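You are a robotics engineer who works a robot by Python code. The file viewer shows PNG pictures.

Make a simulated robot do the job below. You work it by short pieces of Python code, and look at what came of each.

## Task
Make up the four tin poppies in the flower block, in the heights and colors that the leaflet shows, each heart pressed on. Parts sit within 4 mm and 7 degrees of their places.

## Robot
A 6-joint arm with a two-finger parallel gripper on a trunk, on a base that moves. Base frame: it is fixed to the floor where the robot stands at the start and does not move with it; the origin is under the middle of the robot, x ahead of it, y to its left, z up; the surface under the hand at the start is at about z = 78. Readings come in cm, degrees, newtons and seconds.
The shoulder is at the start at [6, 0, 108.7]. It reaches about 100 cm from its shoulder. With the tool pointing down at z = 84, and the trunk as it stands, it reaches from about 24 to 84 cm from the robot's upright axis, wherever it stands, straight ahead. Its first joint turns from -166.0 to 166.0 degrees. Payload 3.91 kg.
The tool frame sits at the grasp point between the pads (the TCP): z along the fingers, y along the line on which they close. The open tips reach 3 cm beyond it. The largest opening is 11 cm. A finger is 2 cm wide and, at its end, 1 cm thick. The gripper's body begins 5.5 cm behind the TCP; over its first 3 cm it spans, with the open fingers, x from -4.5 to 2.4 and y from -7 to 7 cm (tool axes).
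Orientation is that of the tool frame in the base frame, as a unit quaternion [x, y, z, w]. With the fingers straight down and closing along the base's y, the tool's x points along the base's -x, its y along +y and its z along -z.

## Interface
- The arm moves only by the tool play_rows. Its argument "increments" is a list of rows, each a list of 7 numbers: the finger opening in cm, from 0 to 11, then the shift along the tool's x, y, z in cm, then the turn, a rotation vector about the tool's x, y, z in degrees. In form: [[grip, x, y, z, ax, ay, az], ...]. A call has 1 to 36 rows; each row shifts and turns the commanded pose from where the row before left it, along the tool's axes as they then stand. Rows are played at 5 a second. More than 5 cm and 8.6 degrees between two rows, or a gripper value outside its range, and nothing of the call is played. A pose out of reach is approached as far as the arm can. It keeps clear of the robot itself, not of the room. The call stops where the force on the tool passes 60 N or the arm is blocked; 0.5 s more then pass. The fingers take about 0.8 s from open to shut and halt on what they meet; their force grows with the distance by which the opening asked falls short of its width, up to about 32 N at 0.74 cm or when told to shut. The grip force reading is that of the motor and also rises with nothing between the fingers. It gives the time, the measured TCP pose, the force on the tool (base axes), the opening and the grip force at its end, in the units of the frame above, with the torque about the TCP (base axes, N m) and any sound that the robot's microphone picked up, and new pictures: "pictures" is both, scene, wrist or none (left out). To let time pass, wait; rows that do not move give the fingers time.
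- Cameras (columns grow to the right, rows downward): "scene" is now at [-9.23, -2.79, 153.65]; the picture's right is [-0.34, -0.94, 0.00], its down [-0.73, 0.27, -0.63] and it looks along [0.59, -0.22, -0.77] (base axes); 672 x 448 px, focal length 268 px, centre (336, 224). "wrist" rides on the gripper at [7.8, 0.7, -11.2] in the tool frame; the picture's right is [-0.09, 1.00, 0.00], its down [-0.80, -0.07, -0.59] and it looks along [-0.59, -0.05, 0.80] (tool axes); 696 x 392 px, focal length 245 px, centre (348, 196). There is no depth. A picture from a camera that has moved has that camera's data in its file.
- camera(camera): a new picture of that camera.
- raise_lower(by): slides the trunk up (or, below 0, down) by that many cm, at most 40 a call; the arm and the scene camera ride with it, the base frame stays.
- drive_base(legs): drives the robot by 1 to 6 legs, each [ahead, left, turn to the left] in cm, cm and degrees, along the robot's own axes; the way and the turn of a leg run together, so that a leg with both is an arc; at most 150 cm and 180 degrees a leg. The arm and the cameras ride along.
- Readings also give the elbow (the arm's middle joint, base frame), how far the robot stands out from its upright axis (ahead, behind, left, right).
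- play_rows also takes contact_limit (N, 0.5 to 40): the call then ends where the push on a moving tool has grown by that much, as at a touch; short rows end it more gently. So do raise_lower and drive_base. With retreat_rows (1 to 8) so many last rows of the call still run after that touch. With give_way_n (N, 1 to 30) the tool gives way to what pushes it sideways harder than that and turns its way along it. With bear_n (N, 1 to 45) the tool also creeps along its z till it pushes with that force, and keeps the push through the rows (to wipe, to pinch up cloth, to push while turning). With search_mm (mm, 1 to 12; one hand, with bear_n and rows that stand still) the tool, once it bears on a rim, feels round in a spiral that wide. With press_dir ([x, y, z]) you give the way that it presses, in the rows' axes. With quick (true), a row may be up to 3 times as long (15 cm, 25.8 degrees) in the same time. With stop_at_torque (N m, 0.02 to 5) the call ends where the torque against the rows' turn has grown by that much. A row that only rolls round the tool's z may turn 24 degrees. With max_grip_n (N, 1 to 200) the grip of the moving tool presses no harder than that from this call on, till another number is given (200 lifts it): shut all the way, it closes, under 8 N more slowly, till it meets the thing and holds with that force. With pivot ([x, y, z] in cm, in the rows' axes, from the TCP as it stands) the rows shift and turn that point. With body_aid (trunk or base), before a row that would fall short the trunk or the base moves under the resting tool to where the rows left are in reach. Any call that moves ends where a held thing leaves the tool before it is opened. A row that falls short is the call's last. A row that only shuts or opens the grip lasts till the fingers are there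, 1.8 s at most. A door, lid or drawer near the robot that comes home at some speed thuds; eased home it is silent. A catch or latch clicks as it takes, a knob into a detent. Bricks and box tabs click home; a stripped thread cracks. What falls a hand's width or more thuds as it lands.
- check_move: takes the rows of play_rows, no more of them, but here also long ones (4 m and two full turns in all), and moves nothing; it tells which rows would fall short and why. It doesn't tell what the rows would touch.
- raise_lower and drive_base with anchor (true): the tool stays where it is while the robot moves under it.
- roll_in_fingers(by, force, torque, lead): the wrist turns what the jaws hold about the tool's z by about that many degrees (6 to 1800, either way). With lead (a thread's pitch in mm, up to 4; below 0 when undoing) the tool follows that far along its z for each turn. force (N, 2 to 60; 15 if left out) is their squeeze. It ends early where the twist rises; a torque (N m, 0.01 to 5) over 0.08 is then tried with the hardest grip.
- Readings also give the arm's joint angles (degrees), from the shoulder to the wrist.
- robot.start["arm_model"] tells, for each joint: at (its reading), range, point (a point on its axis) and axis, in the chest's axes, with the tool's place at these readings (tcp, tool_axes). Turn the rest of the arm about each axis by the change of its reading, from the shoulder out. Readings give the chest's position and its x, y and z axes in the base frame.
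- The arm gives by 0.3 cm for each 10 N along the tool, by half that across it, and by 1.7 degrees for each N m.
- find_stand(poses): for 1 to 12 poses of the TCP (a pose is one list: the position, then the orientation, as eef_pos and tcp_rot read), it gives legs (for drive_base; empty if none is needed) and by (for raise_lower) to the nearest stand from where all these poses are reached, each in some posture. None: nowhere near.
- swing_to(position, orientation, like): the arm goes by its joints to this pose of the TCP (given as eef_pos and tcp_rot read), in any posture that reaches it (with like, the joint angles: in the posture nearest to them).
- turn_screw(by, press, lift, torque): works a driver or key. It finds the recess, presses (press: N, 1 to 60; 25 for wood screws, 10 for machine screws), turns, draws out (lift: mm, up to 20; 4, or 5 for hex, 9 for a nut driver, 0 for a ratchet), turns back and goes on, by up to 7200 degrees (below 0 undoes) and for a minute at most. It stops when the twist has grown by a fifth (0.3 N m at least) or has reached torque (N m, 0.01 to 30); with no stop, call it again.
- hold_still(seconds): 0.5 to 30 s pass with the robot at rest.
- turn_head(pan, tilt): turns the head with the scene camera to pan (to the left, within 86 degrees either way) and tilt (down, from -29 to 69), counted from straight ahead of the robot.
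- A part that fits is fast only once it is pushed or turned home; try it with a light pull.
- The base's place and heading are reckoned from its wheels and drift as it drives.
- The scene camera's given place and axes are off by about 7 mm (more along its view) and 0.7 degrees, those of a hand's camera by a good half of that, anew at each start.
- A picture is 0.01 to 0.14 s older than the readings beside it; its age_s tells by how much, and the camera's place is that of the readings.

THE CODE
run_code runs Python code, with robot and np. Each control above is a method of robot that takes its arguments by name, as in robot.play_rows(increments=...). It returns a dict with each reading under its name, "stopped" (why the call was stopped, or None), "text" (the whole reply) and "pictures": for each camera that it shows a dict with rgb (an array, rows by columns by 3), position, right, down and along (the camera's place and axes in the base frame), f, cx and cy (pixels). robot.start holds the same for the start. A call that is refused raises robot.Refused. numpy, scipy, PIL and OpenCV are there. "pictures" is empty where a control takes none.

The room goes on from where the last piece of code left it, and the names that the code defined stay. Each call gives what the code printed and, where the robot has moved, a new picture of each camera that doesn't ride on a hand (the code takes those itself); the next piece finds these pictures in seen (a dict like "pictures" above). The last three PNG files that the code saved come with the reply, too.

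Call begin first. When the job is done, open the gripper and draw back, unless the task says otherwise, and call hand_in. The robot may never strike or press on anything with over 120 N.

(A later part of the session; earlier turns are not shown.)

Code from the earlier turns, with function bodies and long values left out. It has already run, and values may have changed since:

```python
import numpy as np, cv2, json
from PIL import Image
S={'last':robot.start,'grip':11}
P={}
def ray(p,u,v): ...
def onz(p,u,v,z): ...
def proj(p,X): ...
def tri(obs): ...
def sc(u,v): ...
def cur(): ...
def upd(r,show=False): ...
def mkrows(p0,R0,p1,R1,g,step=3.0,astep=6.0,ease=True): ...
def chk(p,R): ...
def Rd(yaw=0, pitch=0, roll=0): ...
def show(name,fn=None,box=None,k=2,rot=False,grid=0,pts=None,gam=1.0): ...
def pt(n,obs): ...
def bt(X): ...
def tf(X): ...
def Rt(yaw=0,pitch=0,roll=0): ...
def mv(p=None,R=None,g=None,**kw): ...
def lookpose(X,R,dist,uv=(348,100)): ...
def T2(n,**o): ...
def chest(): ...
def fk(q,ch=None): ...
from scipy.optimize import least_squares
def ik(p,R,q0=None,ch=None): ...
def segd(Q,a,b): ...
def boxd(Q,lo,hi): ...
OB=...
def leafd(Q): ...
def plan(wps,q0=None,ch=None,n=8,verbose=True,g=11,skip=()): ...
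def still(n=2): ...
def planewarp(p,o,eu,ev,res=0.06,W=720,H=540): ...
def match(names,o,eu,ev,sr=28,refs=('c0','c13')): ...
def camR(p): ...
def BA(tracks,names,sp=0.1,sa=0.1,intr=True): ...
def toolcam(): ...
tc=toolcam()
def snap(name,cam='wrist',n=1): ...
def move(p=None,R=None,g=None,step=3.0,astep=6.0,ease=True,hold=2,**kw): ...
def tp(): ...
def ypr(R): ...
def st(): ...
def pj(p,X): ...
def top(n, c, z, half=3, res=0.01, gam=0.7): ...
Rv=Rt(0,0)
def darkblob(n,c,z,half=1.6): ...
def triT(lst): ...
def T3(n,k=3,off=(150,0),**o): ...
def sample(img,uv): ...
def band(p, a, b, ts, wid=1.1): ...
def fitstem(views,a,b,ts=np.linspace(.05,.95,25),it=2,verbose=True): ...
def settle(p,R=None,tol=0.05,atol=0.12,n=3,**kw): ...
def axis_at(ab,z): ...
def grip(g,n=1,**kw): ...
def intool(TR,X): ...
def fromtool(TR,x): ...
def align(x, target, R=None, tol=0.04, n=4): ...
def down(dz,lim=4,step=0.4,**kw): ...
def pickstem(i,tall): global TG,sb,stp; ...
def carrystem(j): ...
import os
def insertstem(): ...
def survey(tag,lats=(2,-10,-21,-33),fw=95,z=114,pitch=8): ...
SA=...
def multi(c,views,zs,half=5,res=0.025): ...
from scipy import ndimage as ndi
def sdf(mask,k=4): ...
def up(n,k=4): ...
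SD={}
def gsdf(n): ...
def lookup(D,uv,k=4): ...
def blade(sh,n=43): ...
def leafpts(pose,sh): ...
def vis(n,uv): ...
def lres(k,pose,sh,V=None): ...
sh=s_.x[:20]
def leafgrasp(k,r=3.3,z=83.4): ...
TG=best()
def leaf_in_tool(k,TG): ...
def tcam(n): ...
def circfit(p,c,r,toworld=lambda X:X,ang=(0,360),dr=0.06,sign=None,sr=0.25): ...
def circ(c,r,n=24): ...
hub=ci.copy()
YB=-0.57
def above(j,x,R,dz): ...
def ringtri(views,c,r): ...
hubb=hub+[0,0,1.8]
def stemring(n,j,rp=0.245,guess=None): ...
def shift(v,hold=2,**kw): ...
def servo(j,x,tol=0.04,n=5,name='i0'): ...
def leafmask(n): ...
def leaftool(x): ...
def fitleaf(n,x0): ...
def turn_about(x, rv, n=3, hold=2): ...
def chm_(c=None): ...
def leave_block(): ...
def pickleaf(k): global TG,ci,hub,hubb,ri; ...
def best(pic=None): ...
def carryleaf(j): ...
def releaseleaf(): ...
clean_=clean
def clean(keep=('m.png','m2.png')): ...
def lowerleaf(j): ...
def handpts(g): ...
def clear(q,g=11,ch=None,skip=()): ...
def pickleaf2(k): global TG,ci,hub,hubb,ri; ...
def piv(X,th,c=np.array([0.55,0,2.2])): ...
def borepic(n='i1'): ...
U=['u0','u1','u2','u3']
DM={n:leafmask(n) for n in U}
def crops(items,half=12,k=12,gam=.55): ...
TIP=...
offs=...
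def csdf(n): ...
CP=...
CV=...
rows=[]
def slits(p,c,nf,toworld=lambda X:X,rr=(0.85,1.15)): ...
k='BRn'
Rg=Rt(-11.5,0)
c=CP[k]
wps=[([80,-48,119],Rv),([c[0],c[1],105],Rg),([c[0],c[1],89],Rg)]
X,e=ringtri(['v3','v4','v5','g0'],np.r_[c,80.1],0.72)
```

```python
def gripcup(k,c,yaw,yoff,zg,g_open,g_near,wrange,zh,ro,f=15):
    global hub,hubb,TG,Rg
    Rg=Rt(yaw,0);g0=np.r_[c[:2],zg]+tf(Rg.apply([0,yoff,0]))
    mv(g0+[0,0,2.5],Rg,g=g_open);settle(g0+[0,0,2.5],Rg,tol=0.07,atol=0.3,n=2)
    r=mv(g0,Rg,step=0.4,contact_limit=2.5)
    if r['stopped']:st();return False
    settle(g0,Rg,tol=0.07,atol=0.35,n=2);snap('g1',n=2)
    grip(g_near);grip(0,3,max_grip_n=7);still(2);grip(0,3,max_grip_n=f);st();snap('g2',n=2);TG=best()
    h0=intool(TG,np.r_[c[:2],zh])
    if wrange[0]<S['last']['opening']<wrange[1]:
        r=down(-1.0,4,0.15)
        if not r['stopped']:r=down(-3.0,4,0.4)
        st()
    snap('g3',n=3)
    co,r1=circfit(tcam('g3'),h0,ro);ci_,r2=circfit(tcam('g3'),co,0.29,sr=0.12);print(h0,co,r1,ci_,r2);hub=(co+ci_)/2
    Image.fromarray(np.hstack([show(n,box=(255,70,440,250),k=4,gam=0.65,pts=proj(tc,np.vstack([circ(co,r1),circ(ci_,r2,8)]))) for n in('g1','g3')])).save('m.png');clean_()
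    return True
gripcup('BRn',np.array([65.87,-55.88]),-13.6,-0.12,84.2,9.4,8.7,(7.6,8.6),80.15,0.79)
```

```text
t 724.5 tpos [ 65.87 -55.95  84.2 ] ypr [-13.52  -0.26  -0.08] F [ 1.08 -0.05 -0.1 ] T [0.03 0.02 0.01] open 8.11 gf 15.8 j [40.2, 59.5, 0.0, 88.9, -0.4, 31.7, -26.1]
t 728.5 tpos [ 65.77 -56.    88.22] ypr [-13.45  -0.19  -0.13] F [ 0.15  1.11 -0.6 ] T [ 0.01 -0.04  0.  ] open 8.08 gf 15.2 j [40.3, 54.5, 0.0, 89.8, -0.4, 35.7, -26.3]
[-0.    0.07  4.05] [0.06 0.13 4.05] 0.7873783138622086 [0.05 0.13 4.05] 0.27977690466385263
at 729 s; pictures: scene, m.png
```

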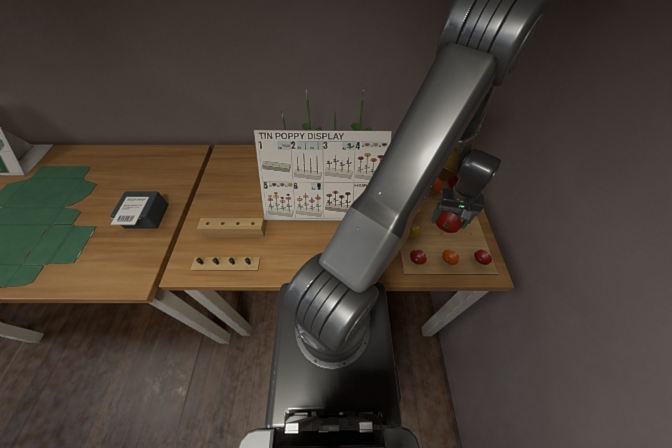

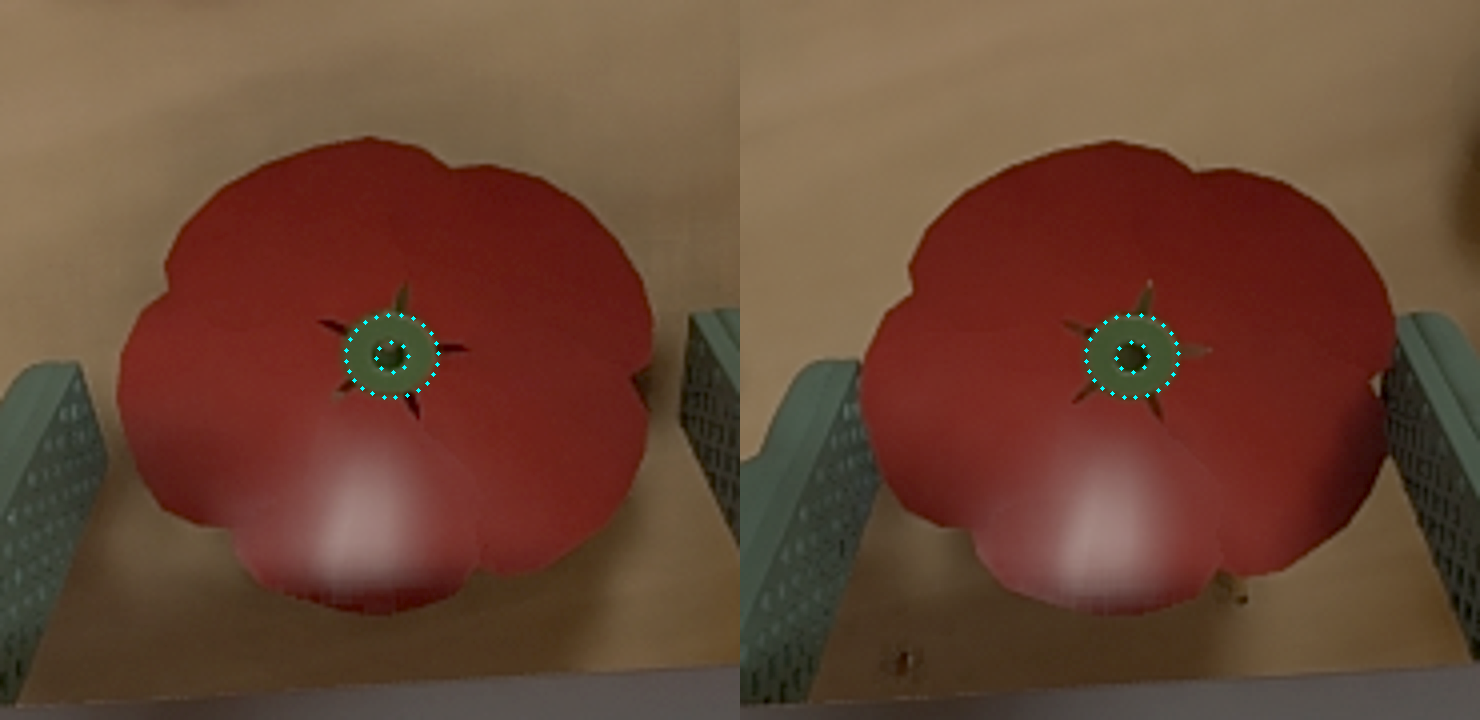

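```python
TIP={0:np.array([100.42,-2.35,103.1]),1:np.array([100.28,-11.33,110.08]),2:np.array([100.28,-20.31,103.08]),3:np.array([100.10,-29.31,110.06])}
def approach(j,x,R,dz0=2.0,dz1=0.35,tol=0.035):
    # step down toward the tip, correcting sideways while going down so that the play in the joints is taken up
    z=dz0
    for i in range(14):
        e=TIP[j]+[0,0,z]-fromtool(best(),x);good=np.linalg.norm(e[:2])<tol
        if z<=dz1+1e-6 and good:break
        zn=max(dz1,z-(0.6 if good else 0.25)) if z>dz1+0.5 or good else z-0.03 if z>dz1+.03 else z
        shift(np.r_[e[:2]*0.8,e[2]+zn-z]);z=zn
    e=TIP[j]-fromtool(best(),x);print('approach',i,e);return e
def carrycup(j,yaw,zc=124):
    p=tp();Rg=best()[1];R=Rt(yaw,0);t1=above(j,hubb,R,2.0);S['R']=R
    wps=[([p[0],p[1],113],Rg),([80,-46,zc-2],Rg),([92,t1[1],zc-2],R),([t1[0],t1[1],max(118.5,t1[2])],R),(t1,R)]
    ok,_,cm=plan(wps,g=S['last']['opening'],skip=('tray','table'))
    if not ok:return False
    for w_ in wps:mv(*w_)
    settle(t1,R,tol=0.1,atol=0.3,n=2);st();return True
hubb=hub+[0,0,1.42]
if carrycup(0,YB):
    e=approach(0,hubb,S['R']);snap('i0',n=2)
    r=down(1.2,2,0.08);still();st();print(fromtool(best(),hubb));snap('i1',n=2)
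    Image.fromarray(np.hstack([show(n,box=(255,70,440,250),k=4,gam=0.55,pts=proj(tc,np.vstack([circ(hub,0.79),circ(hub,.29,8)]))) for n in('i0','i1')])).save('m.png');clean_()
```

```text
[ 65.77 -56.   113.  ] err 0.00 dq 4 q [ 40.  31.  81.  -0.  68. -26.] clear 13.2 rwall
[ 80. -46. 122.] err 0.00 dq 3 q [22. 33. 63. -0. 85. -9.] clear 14.4 rwall
[ 92.    -2.48 122.  ] err 0.00 dq 7 q [-22.  43.  46.  -0.  91.  22.] clear 11.4 stems
[100.48  -2.48 118.5 ] err 0.00 dq 3 q [-19.  58.  25.  -0.  98.  20.] clear 5.9 stems
[100.48  -2.48 110.57] err 0.00 dq 2 q [-19.  59.  34.  -0.  86.  20.] clear 2.5 stems
t 742.4 tpos [100.42  -2.51 110.65] ypr [-0.51 -0.01 -0.11] F [-0.79 -0.17 -0.6 ] T [-0.03 -0.   -0.02] open 8.08 gf 15.2 j [-18.9, 58.4, 0.0, 35.5, -0.1, 86.0, 19.7]
approach 7 [-0.    0.02 -0.42]
t 751.7 tpos [100.52  -2.44 107.83] ypr [-0.51 -0.02 -0.12] F [ 0.79 -0.15 -0.6 ] T [-0.02  0.02  0.  ] open 8.08 gf 15.7 j [-18.9, 59.7, 0.0, 37.5, -0.1, 82.7, 19.7]
[100.46  -2.32 102.36]
at 752 s; pictures: scene, m.png
```

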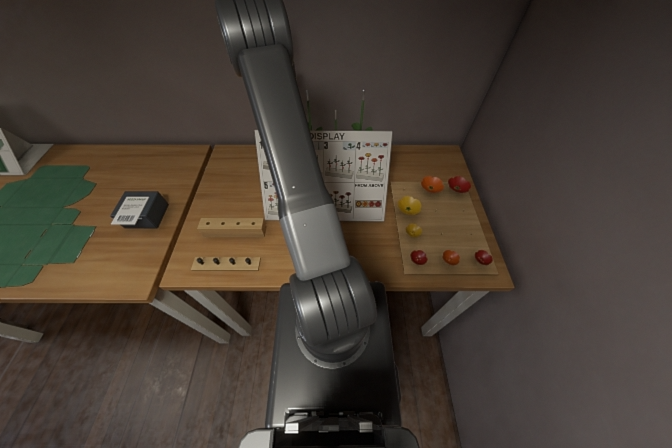

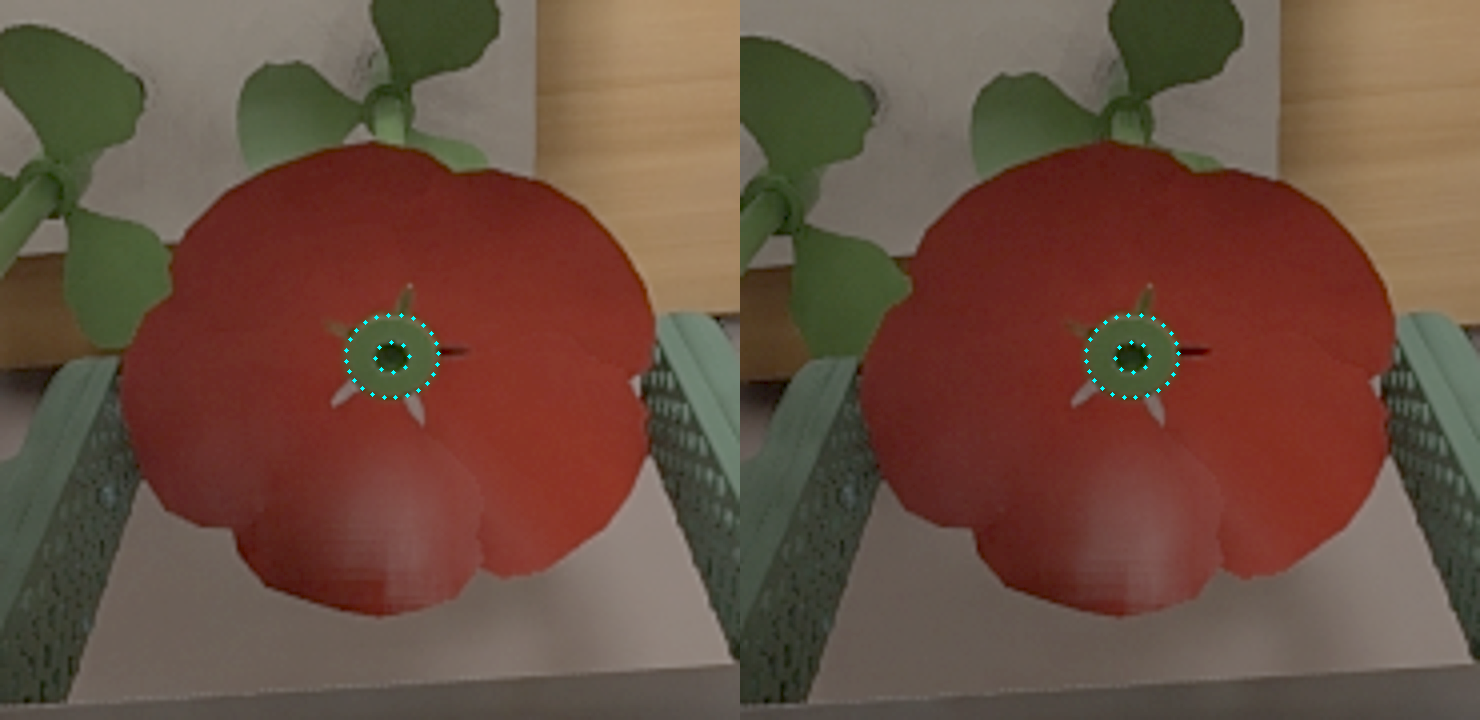

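```python
r=down(3.3,2.5,0.12);still();st();print(fromtool(best(),hubb));snap('i1',n=2)
show('i1',box=(255,70,440,250),k=5,gam=0.55,pts=proj(tc,np.vstack([circ(hub,0.79)])));clean_(('i1.png',))
```

```text
STOPPED: stopped in row 26: the force on the tool changed by as much as was asked; the commanded pose now lies on the row's line, as far along as the tool got
t 757.8 tpos [100.53  -2.58 105.15] ypr [-0.5  -0.09 -0.14] F [-0.1   0.28  1.  ] T [-0.    0.03  0.02] open 8.08 gf 15.8 j [-18.8, 61.0, 0.0, 39.3, -0.1, 79.7, 19.6]
[100.46  -2.46  99.68]
at 758 s; pictures: scene, i1.png
```

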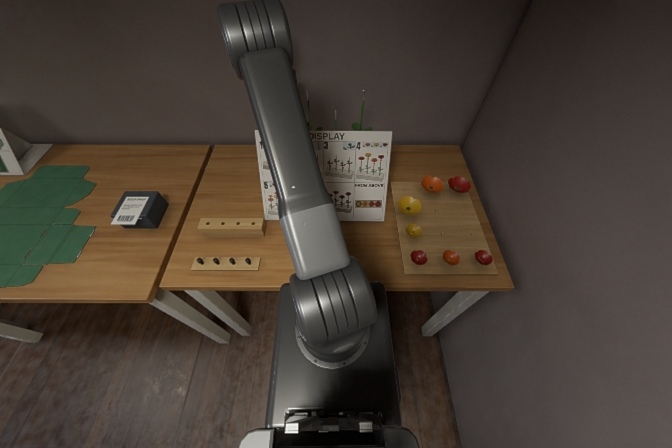

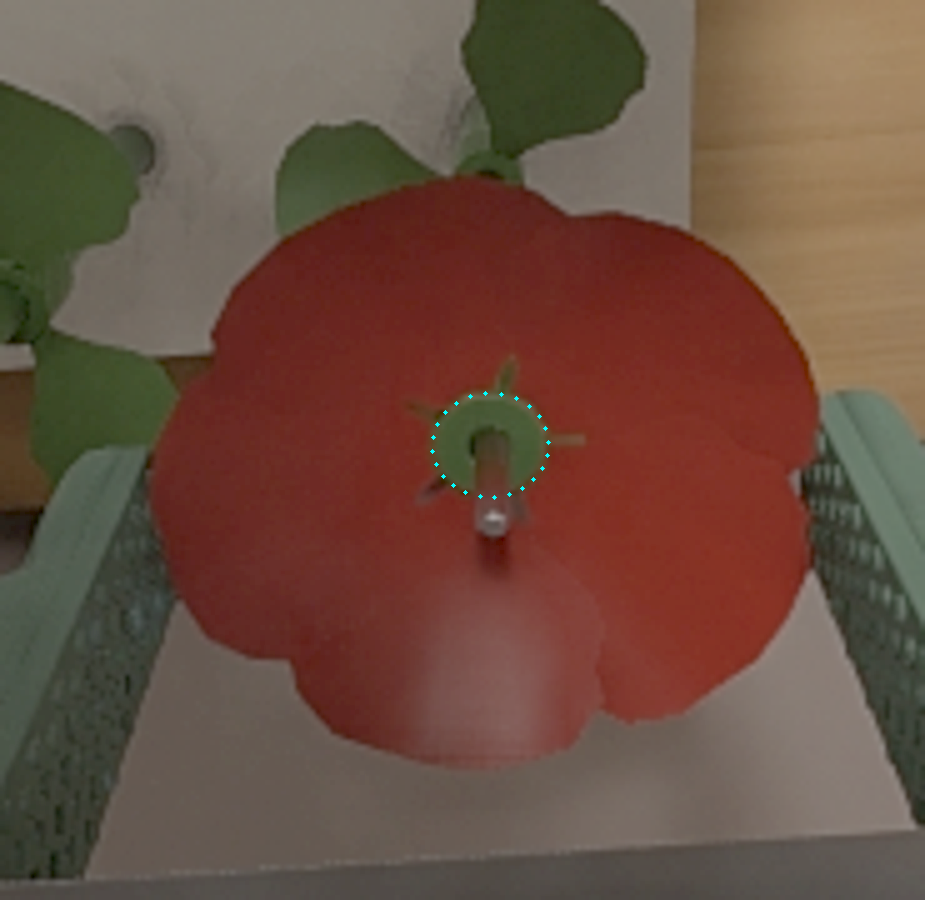

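```python
def releasecup(g,ztop=117):
    grip(g,3);still(2);snap('i1',n=2)
    p=tp();down(-2,3,0.4);down(-(ztop-p[2]-2),4,0.8);st();snap('i2',n=2)
    Image.fromarray(np.hstack([show('i1',box=(250,60,450,250),k=3,gam=0.55),show('i2',box=(200,20,500,210),k=3,gam=0.55)])).save('m2.png')
def fetchcup(k,yaw,side,big=True,f=15):
    # side=-1: a petal lies on the tool's -y side
    c=np.array(CP[k]);Rg=Rt(yaw,0);go=9.4 if big else 6.6
    wps=[([80,-48,119],Rt(yaw,0)),([c[0],c[1],110],Rg),([c[0],c[1],89],Rg),([c[0],c[1],84],Rg)]
    ok,_,cm=plan(wps,g=go,skip=('tray','table'))
    if not ok or cm[0]<1.4:return False
    mv(*wps[0],g=go);mv(*wps[1]);mv(*wps[2],step=1.5);snap('g0',n=2)
    zh,ro,nf=(80.15,0.79,5) if big else (ZS,RS_,4)
    X,r1=circfit(P['g0'],np.r_[c,zh],ro,bt);a=slits(P['g0'],X,nf,bt,(ro+.06,ro+.36));per=360/nf
    pet=a+per/2;y2=pet-90*side;y2=y2+per*np.round((yaw-y2)/per);print('centre',X,r1,'slits',a,'yaw',y2)
    if abs(y2-yaw)>8 or np.linalg.norm(X[:2]-c)>0.3:return False
    if big:return gripcup(k,X,y2,0.12*side,84.2,go,8.7,(7.6,8.6),zh,ro,f)
    return gripcup(k,X,y2,0,ZG,go,5.8,(4.6,5.6),zh,ro,f)
releasecup(9.2);leave_block();print(fetchcup('BO',39,-1))
def clean_(keep=('m.png','m2.png')):
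    for f in os.listdir('.'):
        if f.endswith('.png') and f not in keep:os.remove(f)
def show(name,fn=None,_s=show,**kw):
    return _s(name,fn or '/tmp/_tmp.png',**kw)
def out(a,fn='m.png'):Image.fromarray(np.ascontiguousarray(a)).save(fn)
```

```text
t 765.3 tpos [100.57  -2.48 116.89] ypr [-0.52 -0.08 -0.16] F [-0.85  0.02  0.4 ] T [-0.02 -0.04  0.01] open 9.16 gf 0.1 j [-18.9, 57.3, 0.0, 27.7, -0.1, 95.0, 19.7]
[ 80. -48. 119.] err 0.00 dq 11 q [ 25.  35.  64.   0.  81. -63.] clear 8.4 stems
[ 85.85 -56.   110.  ] err 0.00 dq 2 q [ 29.  51.  51.   0.  78. -68.] clear 12.1 rwall
[ 85.85 -56.    89.  ] err 0.00 dq 3 q [ 29.  66.  58.   0.  56. -68.] clear 11.8 leaflet
[ 85.85 -56.    84.  ] err 0.00 dq 1 q [ 29.  71.  57.   0.  52. -68.] clear 9.9 leaflet
centre [ 85.9  -56.16  80.15] 0.8008169003929728 slits -14.570180201078221 yaw 39.429819798921784
t 787.6 tpos [ 85.93 -56.23  84.18] ypr [39.55 -0.11  0.08] F [-0.09 -0.35  0.2 ] T [-0.02 -0.01  0.04] open 8.08 gf 15.4 j [29.1, 71.0, 0.0, 56.4, -0.1, 52.6, -68.3]
t 791.3 tpos [ 85.9  -56.24  88.2 ] ypr [39.58 -0.02  0.12] F [ 0.32 -0.31  0.6 ] T [-0.01 -0.01 -0.01] open 8.07 gf 16.1 j [29.1, 67.1, 0.0, 57.2, 0.0, 55.7, -68.4]
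[-0.03  0.07  4.03] [0.03 0.1  4.03] 0.7912213216560717 [0.02 0.15 4.03] 0.2773609241329993
True
at 791 s; pictures: scene, m.png
```

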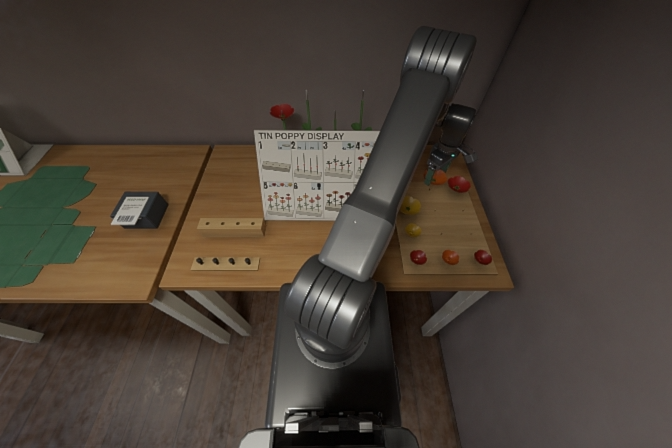

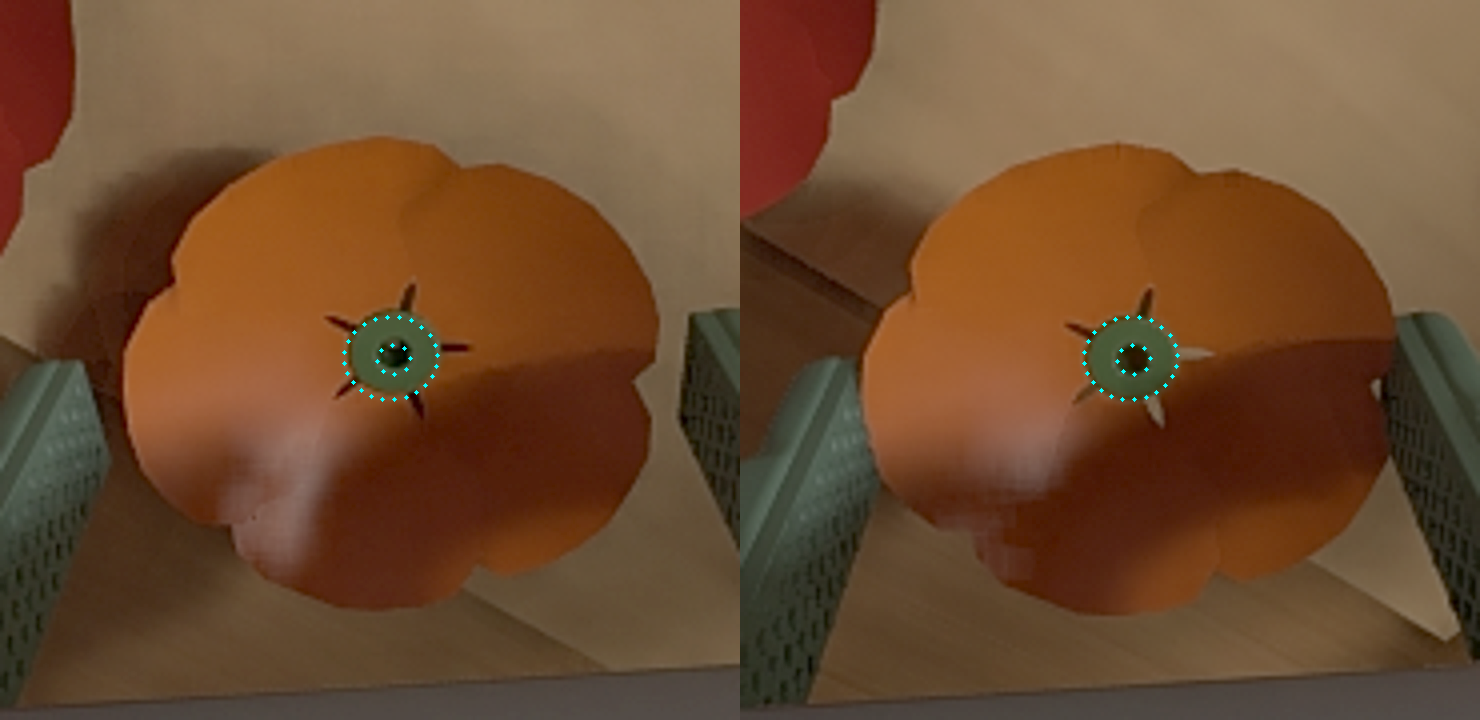

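```python
def clean_(keep=('m.png','m2.png')):
    for f in os.listdir('.'):
        if f.endswith('.png') and f not in keep:os.remove(f)
def placecup(j,yaw,hl,seat,rel,ro=0.79):
    global hubb
    hubb=hub+[0,0,hl]
    if not carrycup(j,yaw):return False
    e=approach(j,hubb,S['R']);snap('i0',n=2)
    r=down(1.2,2,0.08);still();st();z=fromtool(best(),hubb);print(z)
    if not r['stopped'] and S['last']['force'][2]<1.6:
        r=down(z[2]-seat+0.5,2.5,0.12);still();st();z=fromtool(best(),hubb);print(z)
    snap('i1',n=2)
    out(np.hstack([show(n,box=(255,70,440,250),k=4,gam=0.55,pts=proj(tc,np.vstack([circ(hub,ro)]))) for n in('i0','i1')]))
    if abs(z[2]-seat)<0.2 and rel:releasecup(rel);return True
    return False
print(placecup(2,YB,1.55,99.55,9.2))
```

```text
[ 85.9  -56.24 113.  ] err 0.00 dq 4 q [ 29.  50.  48.  -0.  82. -68.] clear 11.8 rwall
[ 80. -46. 122.] err 0.00 dq 2 q [ 23.  32.  63.  -0.  85. -62.] clear 13.1 rwall
[ 92.   -20.44 122.  ] err 0.00 dq 9 q [-5. 39. 52. -0. 89.  6.] clear 11.3 stems
[100.3  -20.44 118.5 ] err 0.00 dq 3 q [-4. 53. 33. -0. 94.  5.] clear 6.0 stems
[100.3  -20.44 110.66] err 0.00 dq 1 q [-4. 55. 42. -0. 83.  5.] clear 2.5 stems
t 805.1 tpos [100.28 -20.46 110.72] ypr [-0.74  0.38  0.14] F [-0.73 -0.04 -0.4 ] T [-0.02  0.02 -0.02] open 8.07 gf 15.8 j [-4.2, 54.7, 0.0, 42.5, 0.1, 82.3, 5.2]
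approach 4 [-0.    0.01 -0.3 ]
t 811.7 tpos [100.26 -20.54 107.86] ypr [-0.74  0.44  0.15] F [-0.19 -0.07 -0.3 ] T [-0.03  0.02  0.02] open 8.07 gf 15.8 j [-4.1, 55.9, 0.0, 44.9, 0.1, 78.6, 5.1]
[100.28 -20.4  102.28]
STOPPED: stopped in row 24: the force on the tool changed by as much as was asked; the commanded pose now lies on the row's line, as far along as the tool got
t 817.5 tpos [100.27 -20.48 105.16] ypr [-0.67  0.36  0.14] F [-0.72 -0.36  0.1 ] T [ 0.01 -0.05 -0.02] open 8.07 gf 15.2 j [-4.2, 57.4, 0.0, 46.5, 0.1, 75.6, 5.1]
[100.28 -20.34  99.58]
t 824.8 tpos [100.23 -20.58 117.01] ypr [-0.75  0.36  0.12] F [-0.28 -0.1  -0.4 ] T [-0.01 -0.   -0.01] open 9.17 gf 0.1 j [-4.1, 52.7, 0.0, 36.2, 0.1, 90.6, 5.1]
True
at 825 s; pictures: scene, m.png, _tmp.png, m2.png
```

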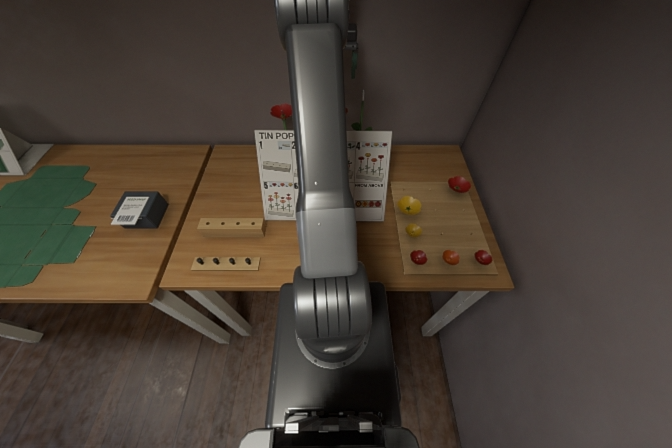

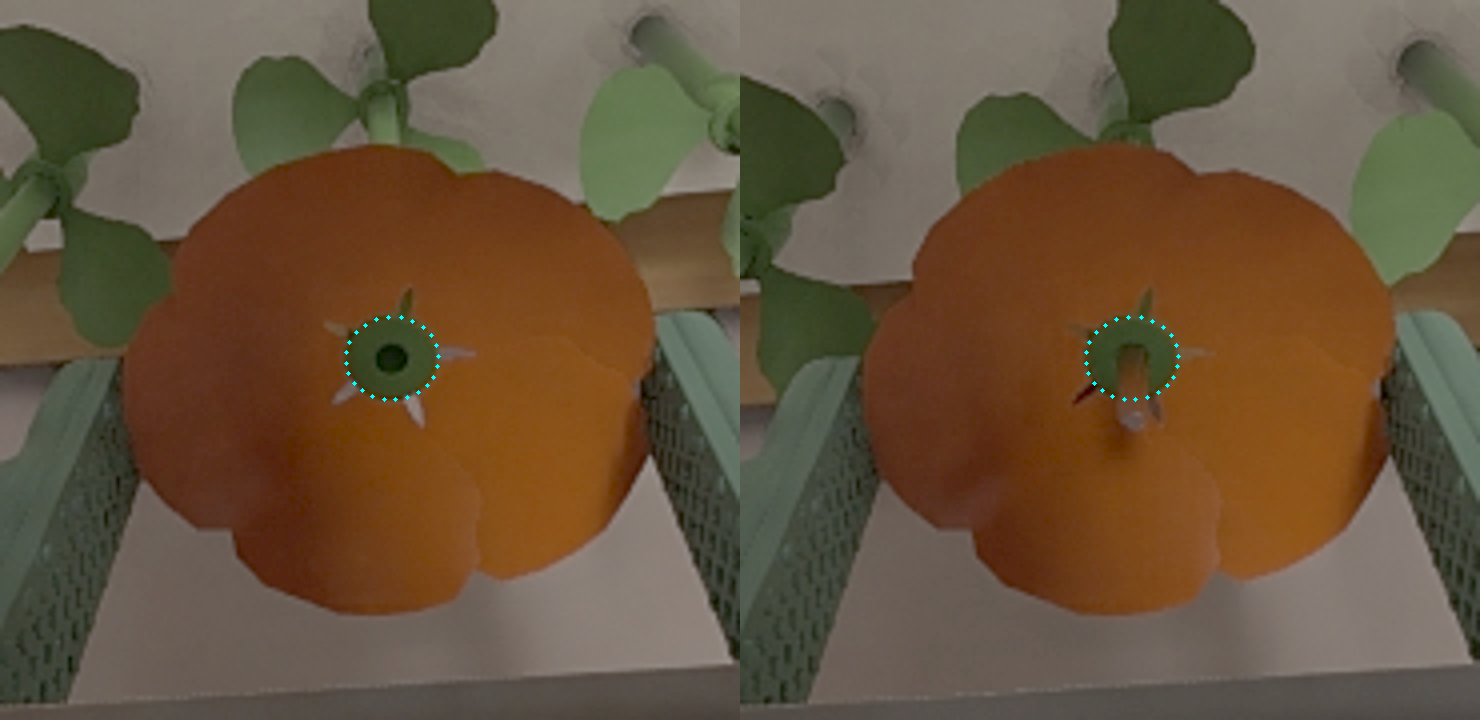

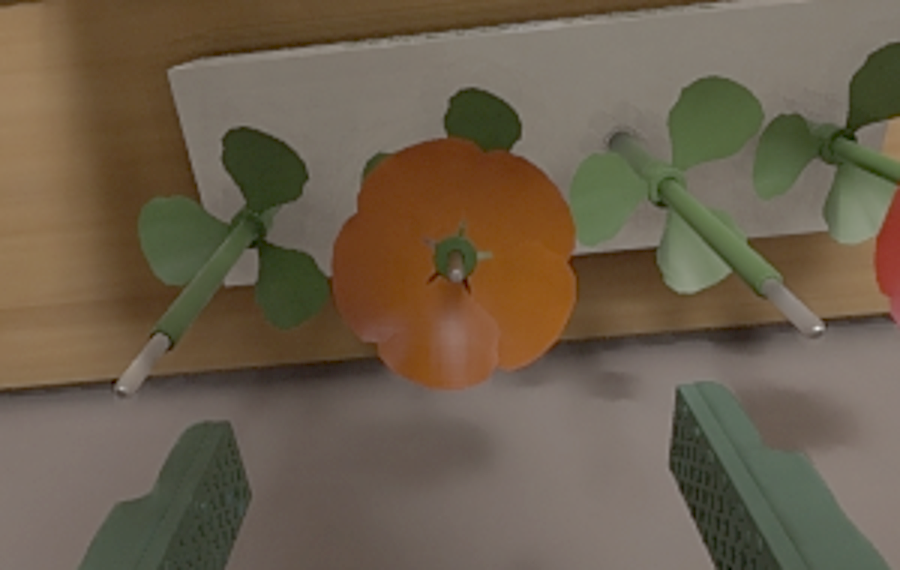

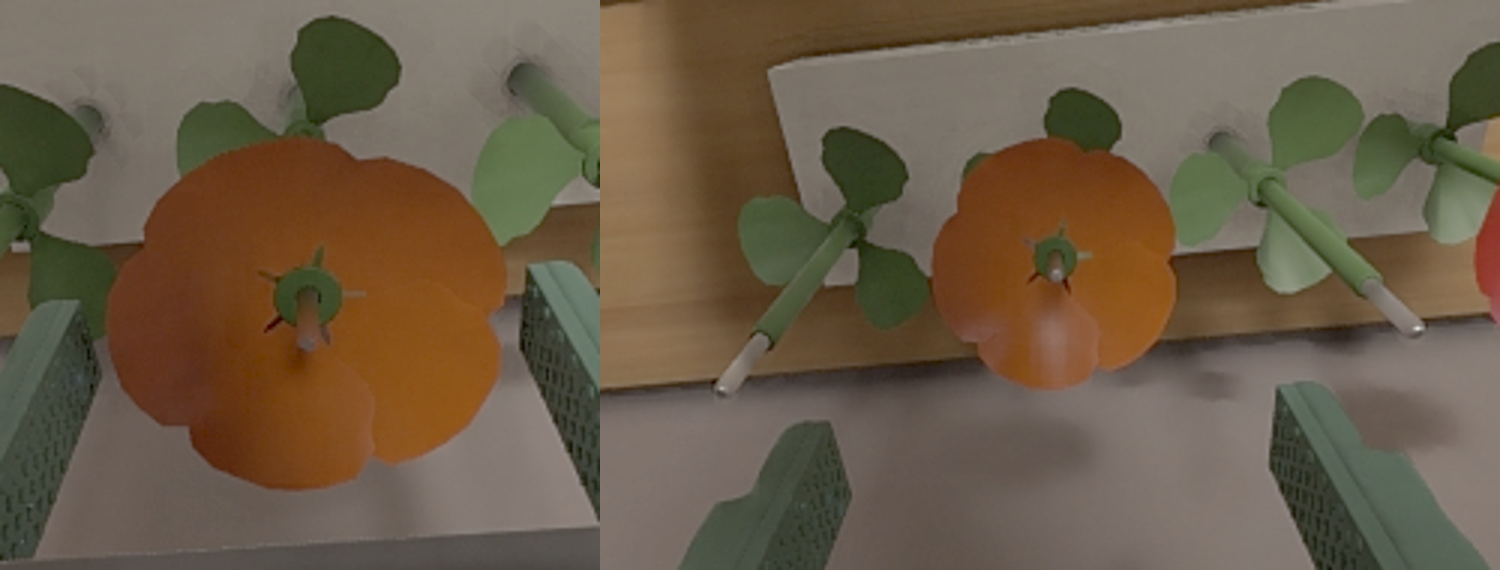

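```python
def show(name,box=None,k=2,rot=False,grid=0,pts=None,gam=1.0):
    im=P[name]['rgb'];H,W=im.shape[:2]
    x0,y0,x1,y1=box if box else (0,0,W,H)
    x0=max(0,int(x0));y0=max(0,int(y0));x1=min(W,int(x1));y1=min(H,int(y1))
    a=np.array(Image.fromarray(im[y0:y1,x0:x1]).resize((int((x1-x0)*k),int((y1-y0)*k)),Image.BICUBIC))
    a=np.ascontiguousarray((255*(a/255.)**gam).astype(np.uint8))
    if pts is not None:
        for q in pts:cv2.circle(a,(int(round((q[0]-x0)*k)),int(round((q[1]-y0)*k))),2,(0,255,255),-1)
    if grid:
        for u in range((x0//grid+1)*grid,x1,grid):
            cv2.line(a,(int((u-x0)*k),0),(int((u-x0)*k),8),(255,255,255),1);cv2.putText(a,str(u),(int((u-x0)*k)-12,20),0,0.4,(255,255,255),1)
        for v in range((y0//grid+1)*grid,y1,grid):
            cv2.line(a,(0,int((v-y0)*k)),(8,int((v-y0)*k)),(255,255,255),1);cv2.putText(a,str(v),(10,int((v-y0)*k)+4),0,0.4,(255,255,255),1)
    return a[::-1,::-1] if rot else a
tri_=np.array([[71.3,78.3],[91.2,78.3],[87.8,104.9]],np.float32)
def leafd(Q):
    d2=np.array([max(0,-cv2.pointPolygonTest(tri_,(float(x),float(z)),True)) for x,y,z in Q]);dy=np.maximum(np.maximum(-37.5-Q[:,1],Q[:,1]-5.5),0);return np.hypot(d2,dy)
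OB['leaflet']=leafd
leave_block();clean_(())
for y in(19.5,-16.5,55.5,-52.5):
    c=CP['BY'];print(y,plan([([80,-48,119],Rt(y,0)),([c[0],c[1],110],Rt(y,0)),([c[0],c[1],84],Rt(y,0))],g=9.4,skip=('tray','table'),verbose=False,n=14)[2])
```

```text
19.5 (2.031270007409252, 'leaflet')
-16.5 (1.9795383521396488, 'leaflet')
55.5 (3.5468920420115433, 'leaflet')
-52.5 (2.7216311234469828, 'leaflet')
at 827 s; pictures: scene
```

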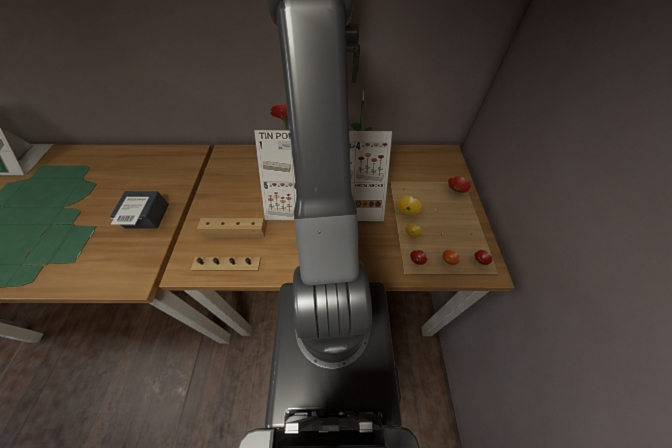

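```python
print(fetchcup('BY',55.5,1))
```

```text
[ 80. -48. 119.] err 0.00 dq 11 q [ 25.  35.  64.   0.  81. -80.] clear 8.0 stems
[ 75.95 -45.9  110.  ] err 0.00 dq 2 q [ 25.  34.  80.   0.  65. -80.] clear 12.6 leaflet
[ 75.95 -45.9   89.  ] err 0.00 dq 4 q [ 25.  55.  87.   0.  38. -80.] clear 5.3 leaflet
[ 75.95 -45.9   84.  ] err 0.00 dq 1 q [ 25.  61.  86.   0.  33. -80.] clear 3.5 leaflet
centre [ 75.95 -46.    80.15] 0.8012010652089343 slits -34.5106561018915 yaw 55.4893438981085
t 847.4 tpos [ 75.81 -45.88  84.27] ypr [55.25  0.26  0.26] F [-0.4  -0.98 -1.1 ] T [-0.04 -0.   -0.04] open 8.09 gf 15.3 j [24.5, 60.1, 0.0, 86.4, 0.5, 33.6, -79.9]
t 851.2 tpos [ 75.87 -45.93  88.19] ypr [55.24  0.28  0.36] F [-0.53 -0.61  0.4 ] T [-0.01 -0.03 -0.01] open 8.08 gf 15.6 j [24.5, 55.5, 0.0, 86.9, 0.5, 37.8, -79.9]
[ 0.04 -0.2   4.12] [ 0.06 -0.17  4.12] 0.7992800550073353 [ 0.08 -0.12  4.12] 0.24903273532214018
True
at 851 s; pictures: scene, m.png
```

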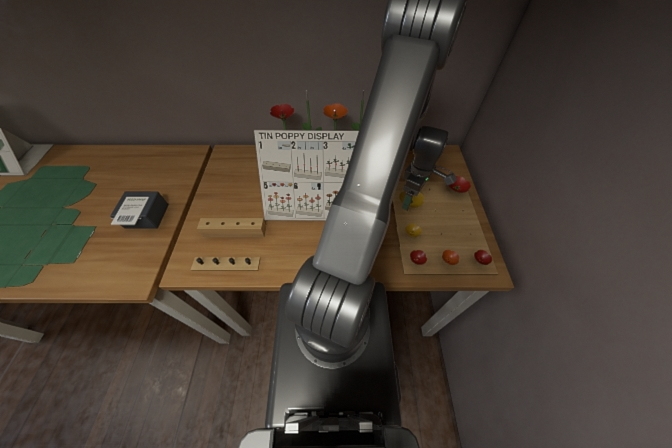

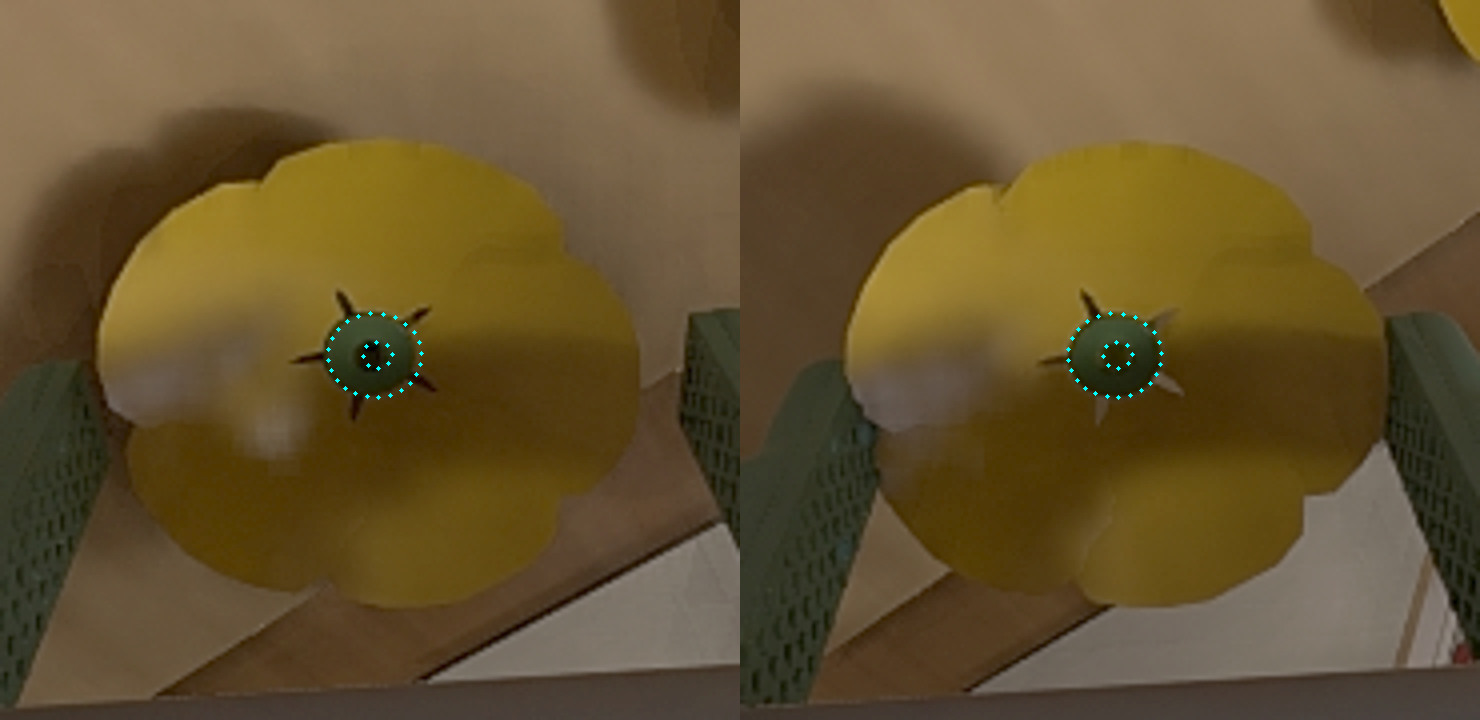

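```python
down(-12,4,0.8)
def releasecup(g,ztop=119):
    grip(g,3);still(2);snap('i1',n=2)
    p=tp();down(-2,3,0.4);down(-(ztop-p[2]-2),4,0.8);st();snap('i2',n=2)
    out(np.hstack([show('i1',box=(250,60,450,250),k=3,gam=0.55),show('i2',box=(200,20,500,210),k=3,gam=0.55)]),'m2.png')
print(placecup(1,36+YB,1.55,106.52,9.2))
```

```text
[ 75.69 -45.81 113.  ] err 0.00 dq 2 q [ 24.  32.  79.   0.  69. -79.] clear 9.6 leaflet
[ 80. -46. 122.] err 0.00 dq 2 q [ 23.  32.  63.   0.  85. -78.] clear 13.9 leaflet
[ 92.   -11.17 122.  ] err 0.00 dq 7 q [-14.  40.  51.  -0.  89. -21.] clear 9.8 stems
[100.25 -11.17 118.5 ] err 0.00 dq 3 q [-12.  54.  32.  -0.  94. -23.] clear 6.0 stems
[100.25 -11.17 117.75] err 0.00 dq 0 q [-12.  54.  33.  -0.  93. -23.] clear 5.4 stems
t 869.2 tpos [100.23 -11.19 117.77] ypr [35.29 -0.02  0.23] F [-0.95 -0.01 -0.8 ] T [0.01 0.   0.04] open 8.08 gf 15.2 j [-11.9, 53.6, 0.0, 33.3, 0.2, 93.1, -23.1]
approach 9 [ 0.03  0.   -0.39]
t 879.8 tpos [100.26 -11.2  114.9 ] ypr [35.35 -0.02  0.23] F [ 0.47  0.48 -0.2 ] T [ 0.02 -0.02  0.02] open 8.08 gf 15.5 j [-11.9, 54.2, 0.0, 36.7, 0.2, 89.1, -23.2]
[100.27 -11.35 109.24]
STOPPED: stopped in row 26: the force on the tool changed by as much as was asked; the commanded pose now lies on the row's line, as far along as the tool got
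t 885.9 tpos [100.29 -11.18 112.13] ypr [35.34  0.05  0.2 ] F [ 0.35 -0.09 -0.8 ] T [ 0.   -0.01  0.  ] open 8.08 gf 15.6 j [-11.9, 55.1, 0.0, 39.4, 0.2, 85.4, -23.2]
[100.31 -11.32 106.46]
t 891.2 tpos [100.25 -11.12 118.88] ypr [35.36 -0.05  0.15] F [-0.39  1.13 -0.1 ] T [-0.02  0.02  0.01] open 9.16 gf 0.1 j [-12.0, 53.5, 0.0, 31.7, 0.1, 94.8, -23.1]
True
at 891 s; pictures: scene, m.png, m2.png
```

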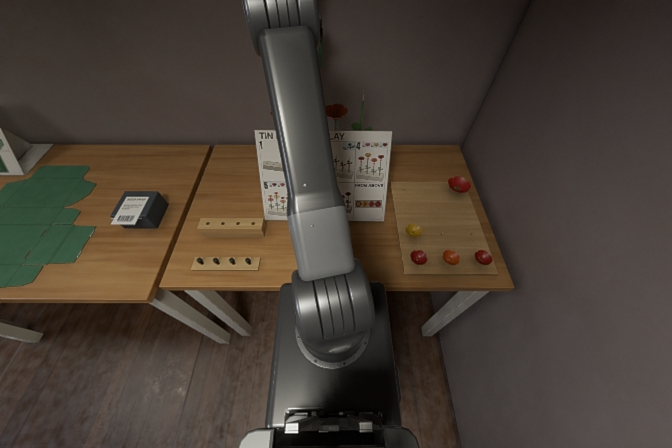

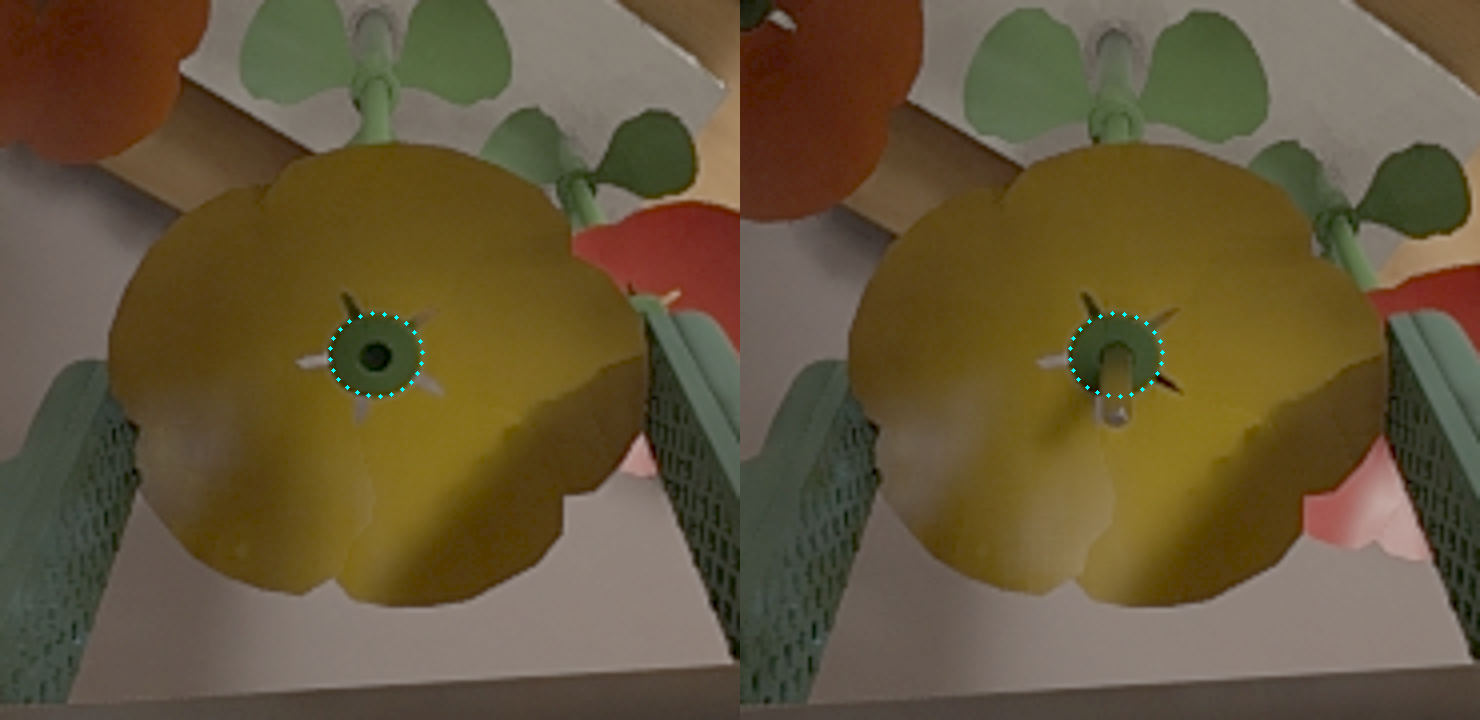

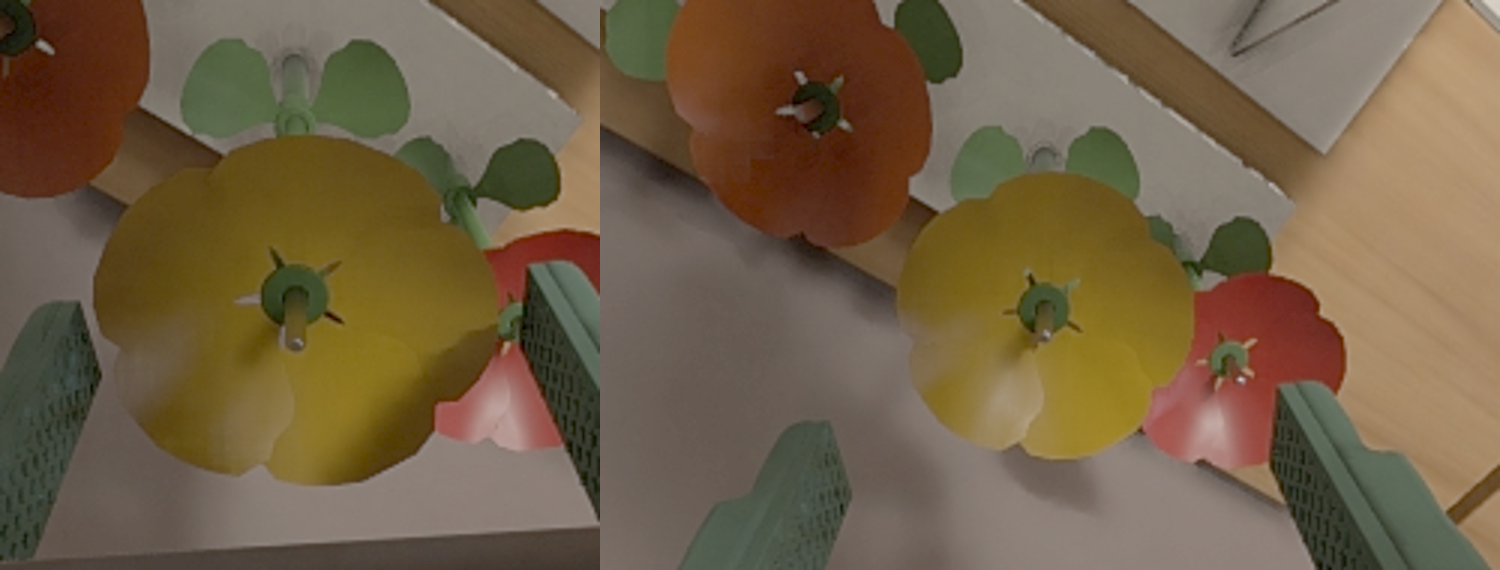

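```python
clean_(());leave_block();print(fetchcup('BRf',-0.5,-1))
```

```text
[ 80. -48. 119.] err 0.00 dq 5 q [ 25.  35.  64.   0.  81. -24.] clear 8.9 stems
[ 85.8 -66.  110. ] err 0.00 dq 6 q [ 36.  61.  32.   0.  87. -36.] clear 3.1 rwall
[ 85.8 -66.   89. ] err 0.00 dq 3 q [ 36.  74.  40.   0.  66. -36.] clear 3.1 rwall
[ 85.8 -66.   84. ] err 0.00 dq 1 q [ 36.  78.  39.   0.  63. -36.] clear 3.1 rwall
centre [ 85.72 -66.11  80.15] 0.7960399982711373 slits 17.199964630539398 yaw -0.8000353694606019
t 914.2 tpos [ 85.63 -66.23  84.23] ypr [-0.74 -0.38 -0.12] F [-0.48  0.79 -0.1 ] T [-0.02  0.    0.  ] open 8.09 gf 15.6 j [36.3, 77.7, 0.0, 39.9, -0.4, 62.5, -35.1]
t 917.9 tpos [ 85.68 -66.16  88.06] ypr [-0.67 -0.41 -0.13] F [ 0.16 -0.16 -0.2 ] T [0.05 0.02 0.01] open 8.09 gf 15.2 j [36.2, 74.2, 0.0, 40.8, -0.4, 65.1, -35.1]
[-0.12  0.13  4.08] [-0.1   0.13  4.08] 0.7918796467227438 [-0.11  0.13  4.08] 0.28226530740314737
True
at 918 s; pictures: scene, m.png
```

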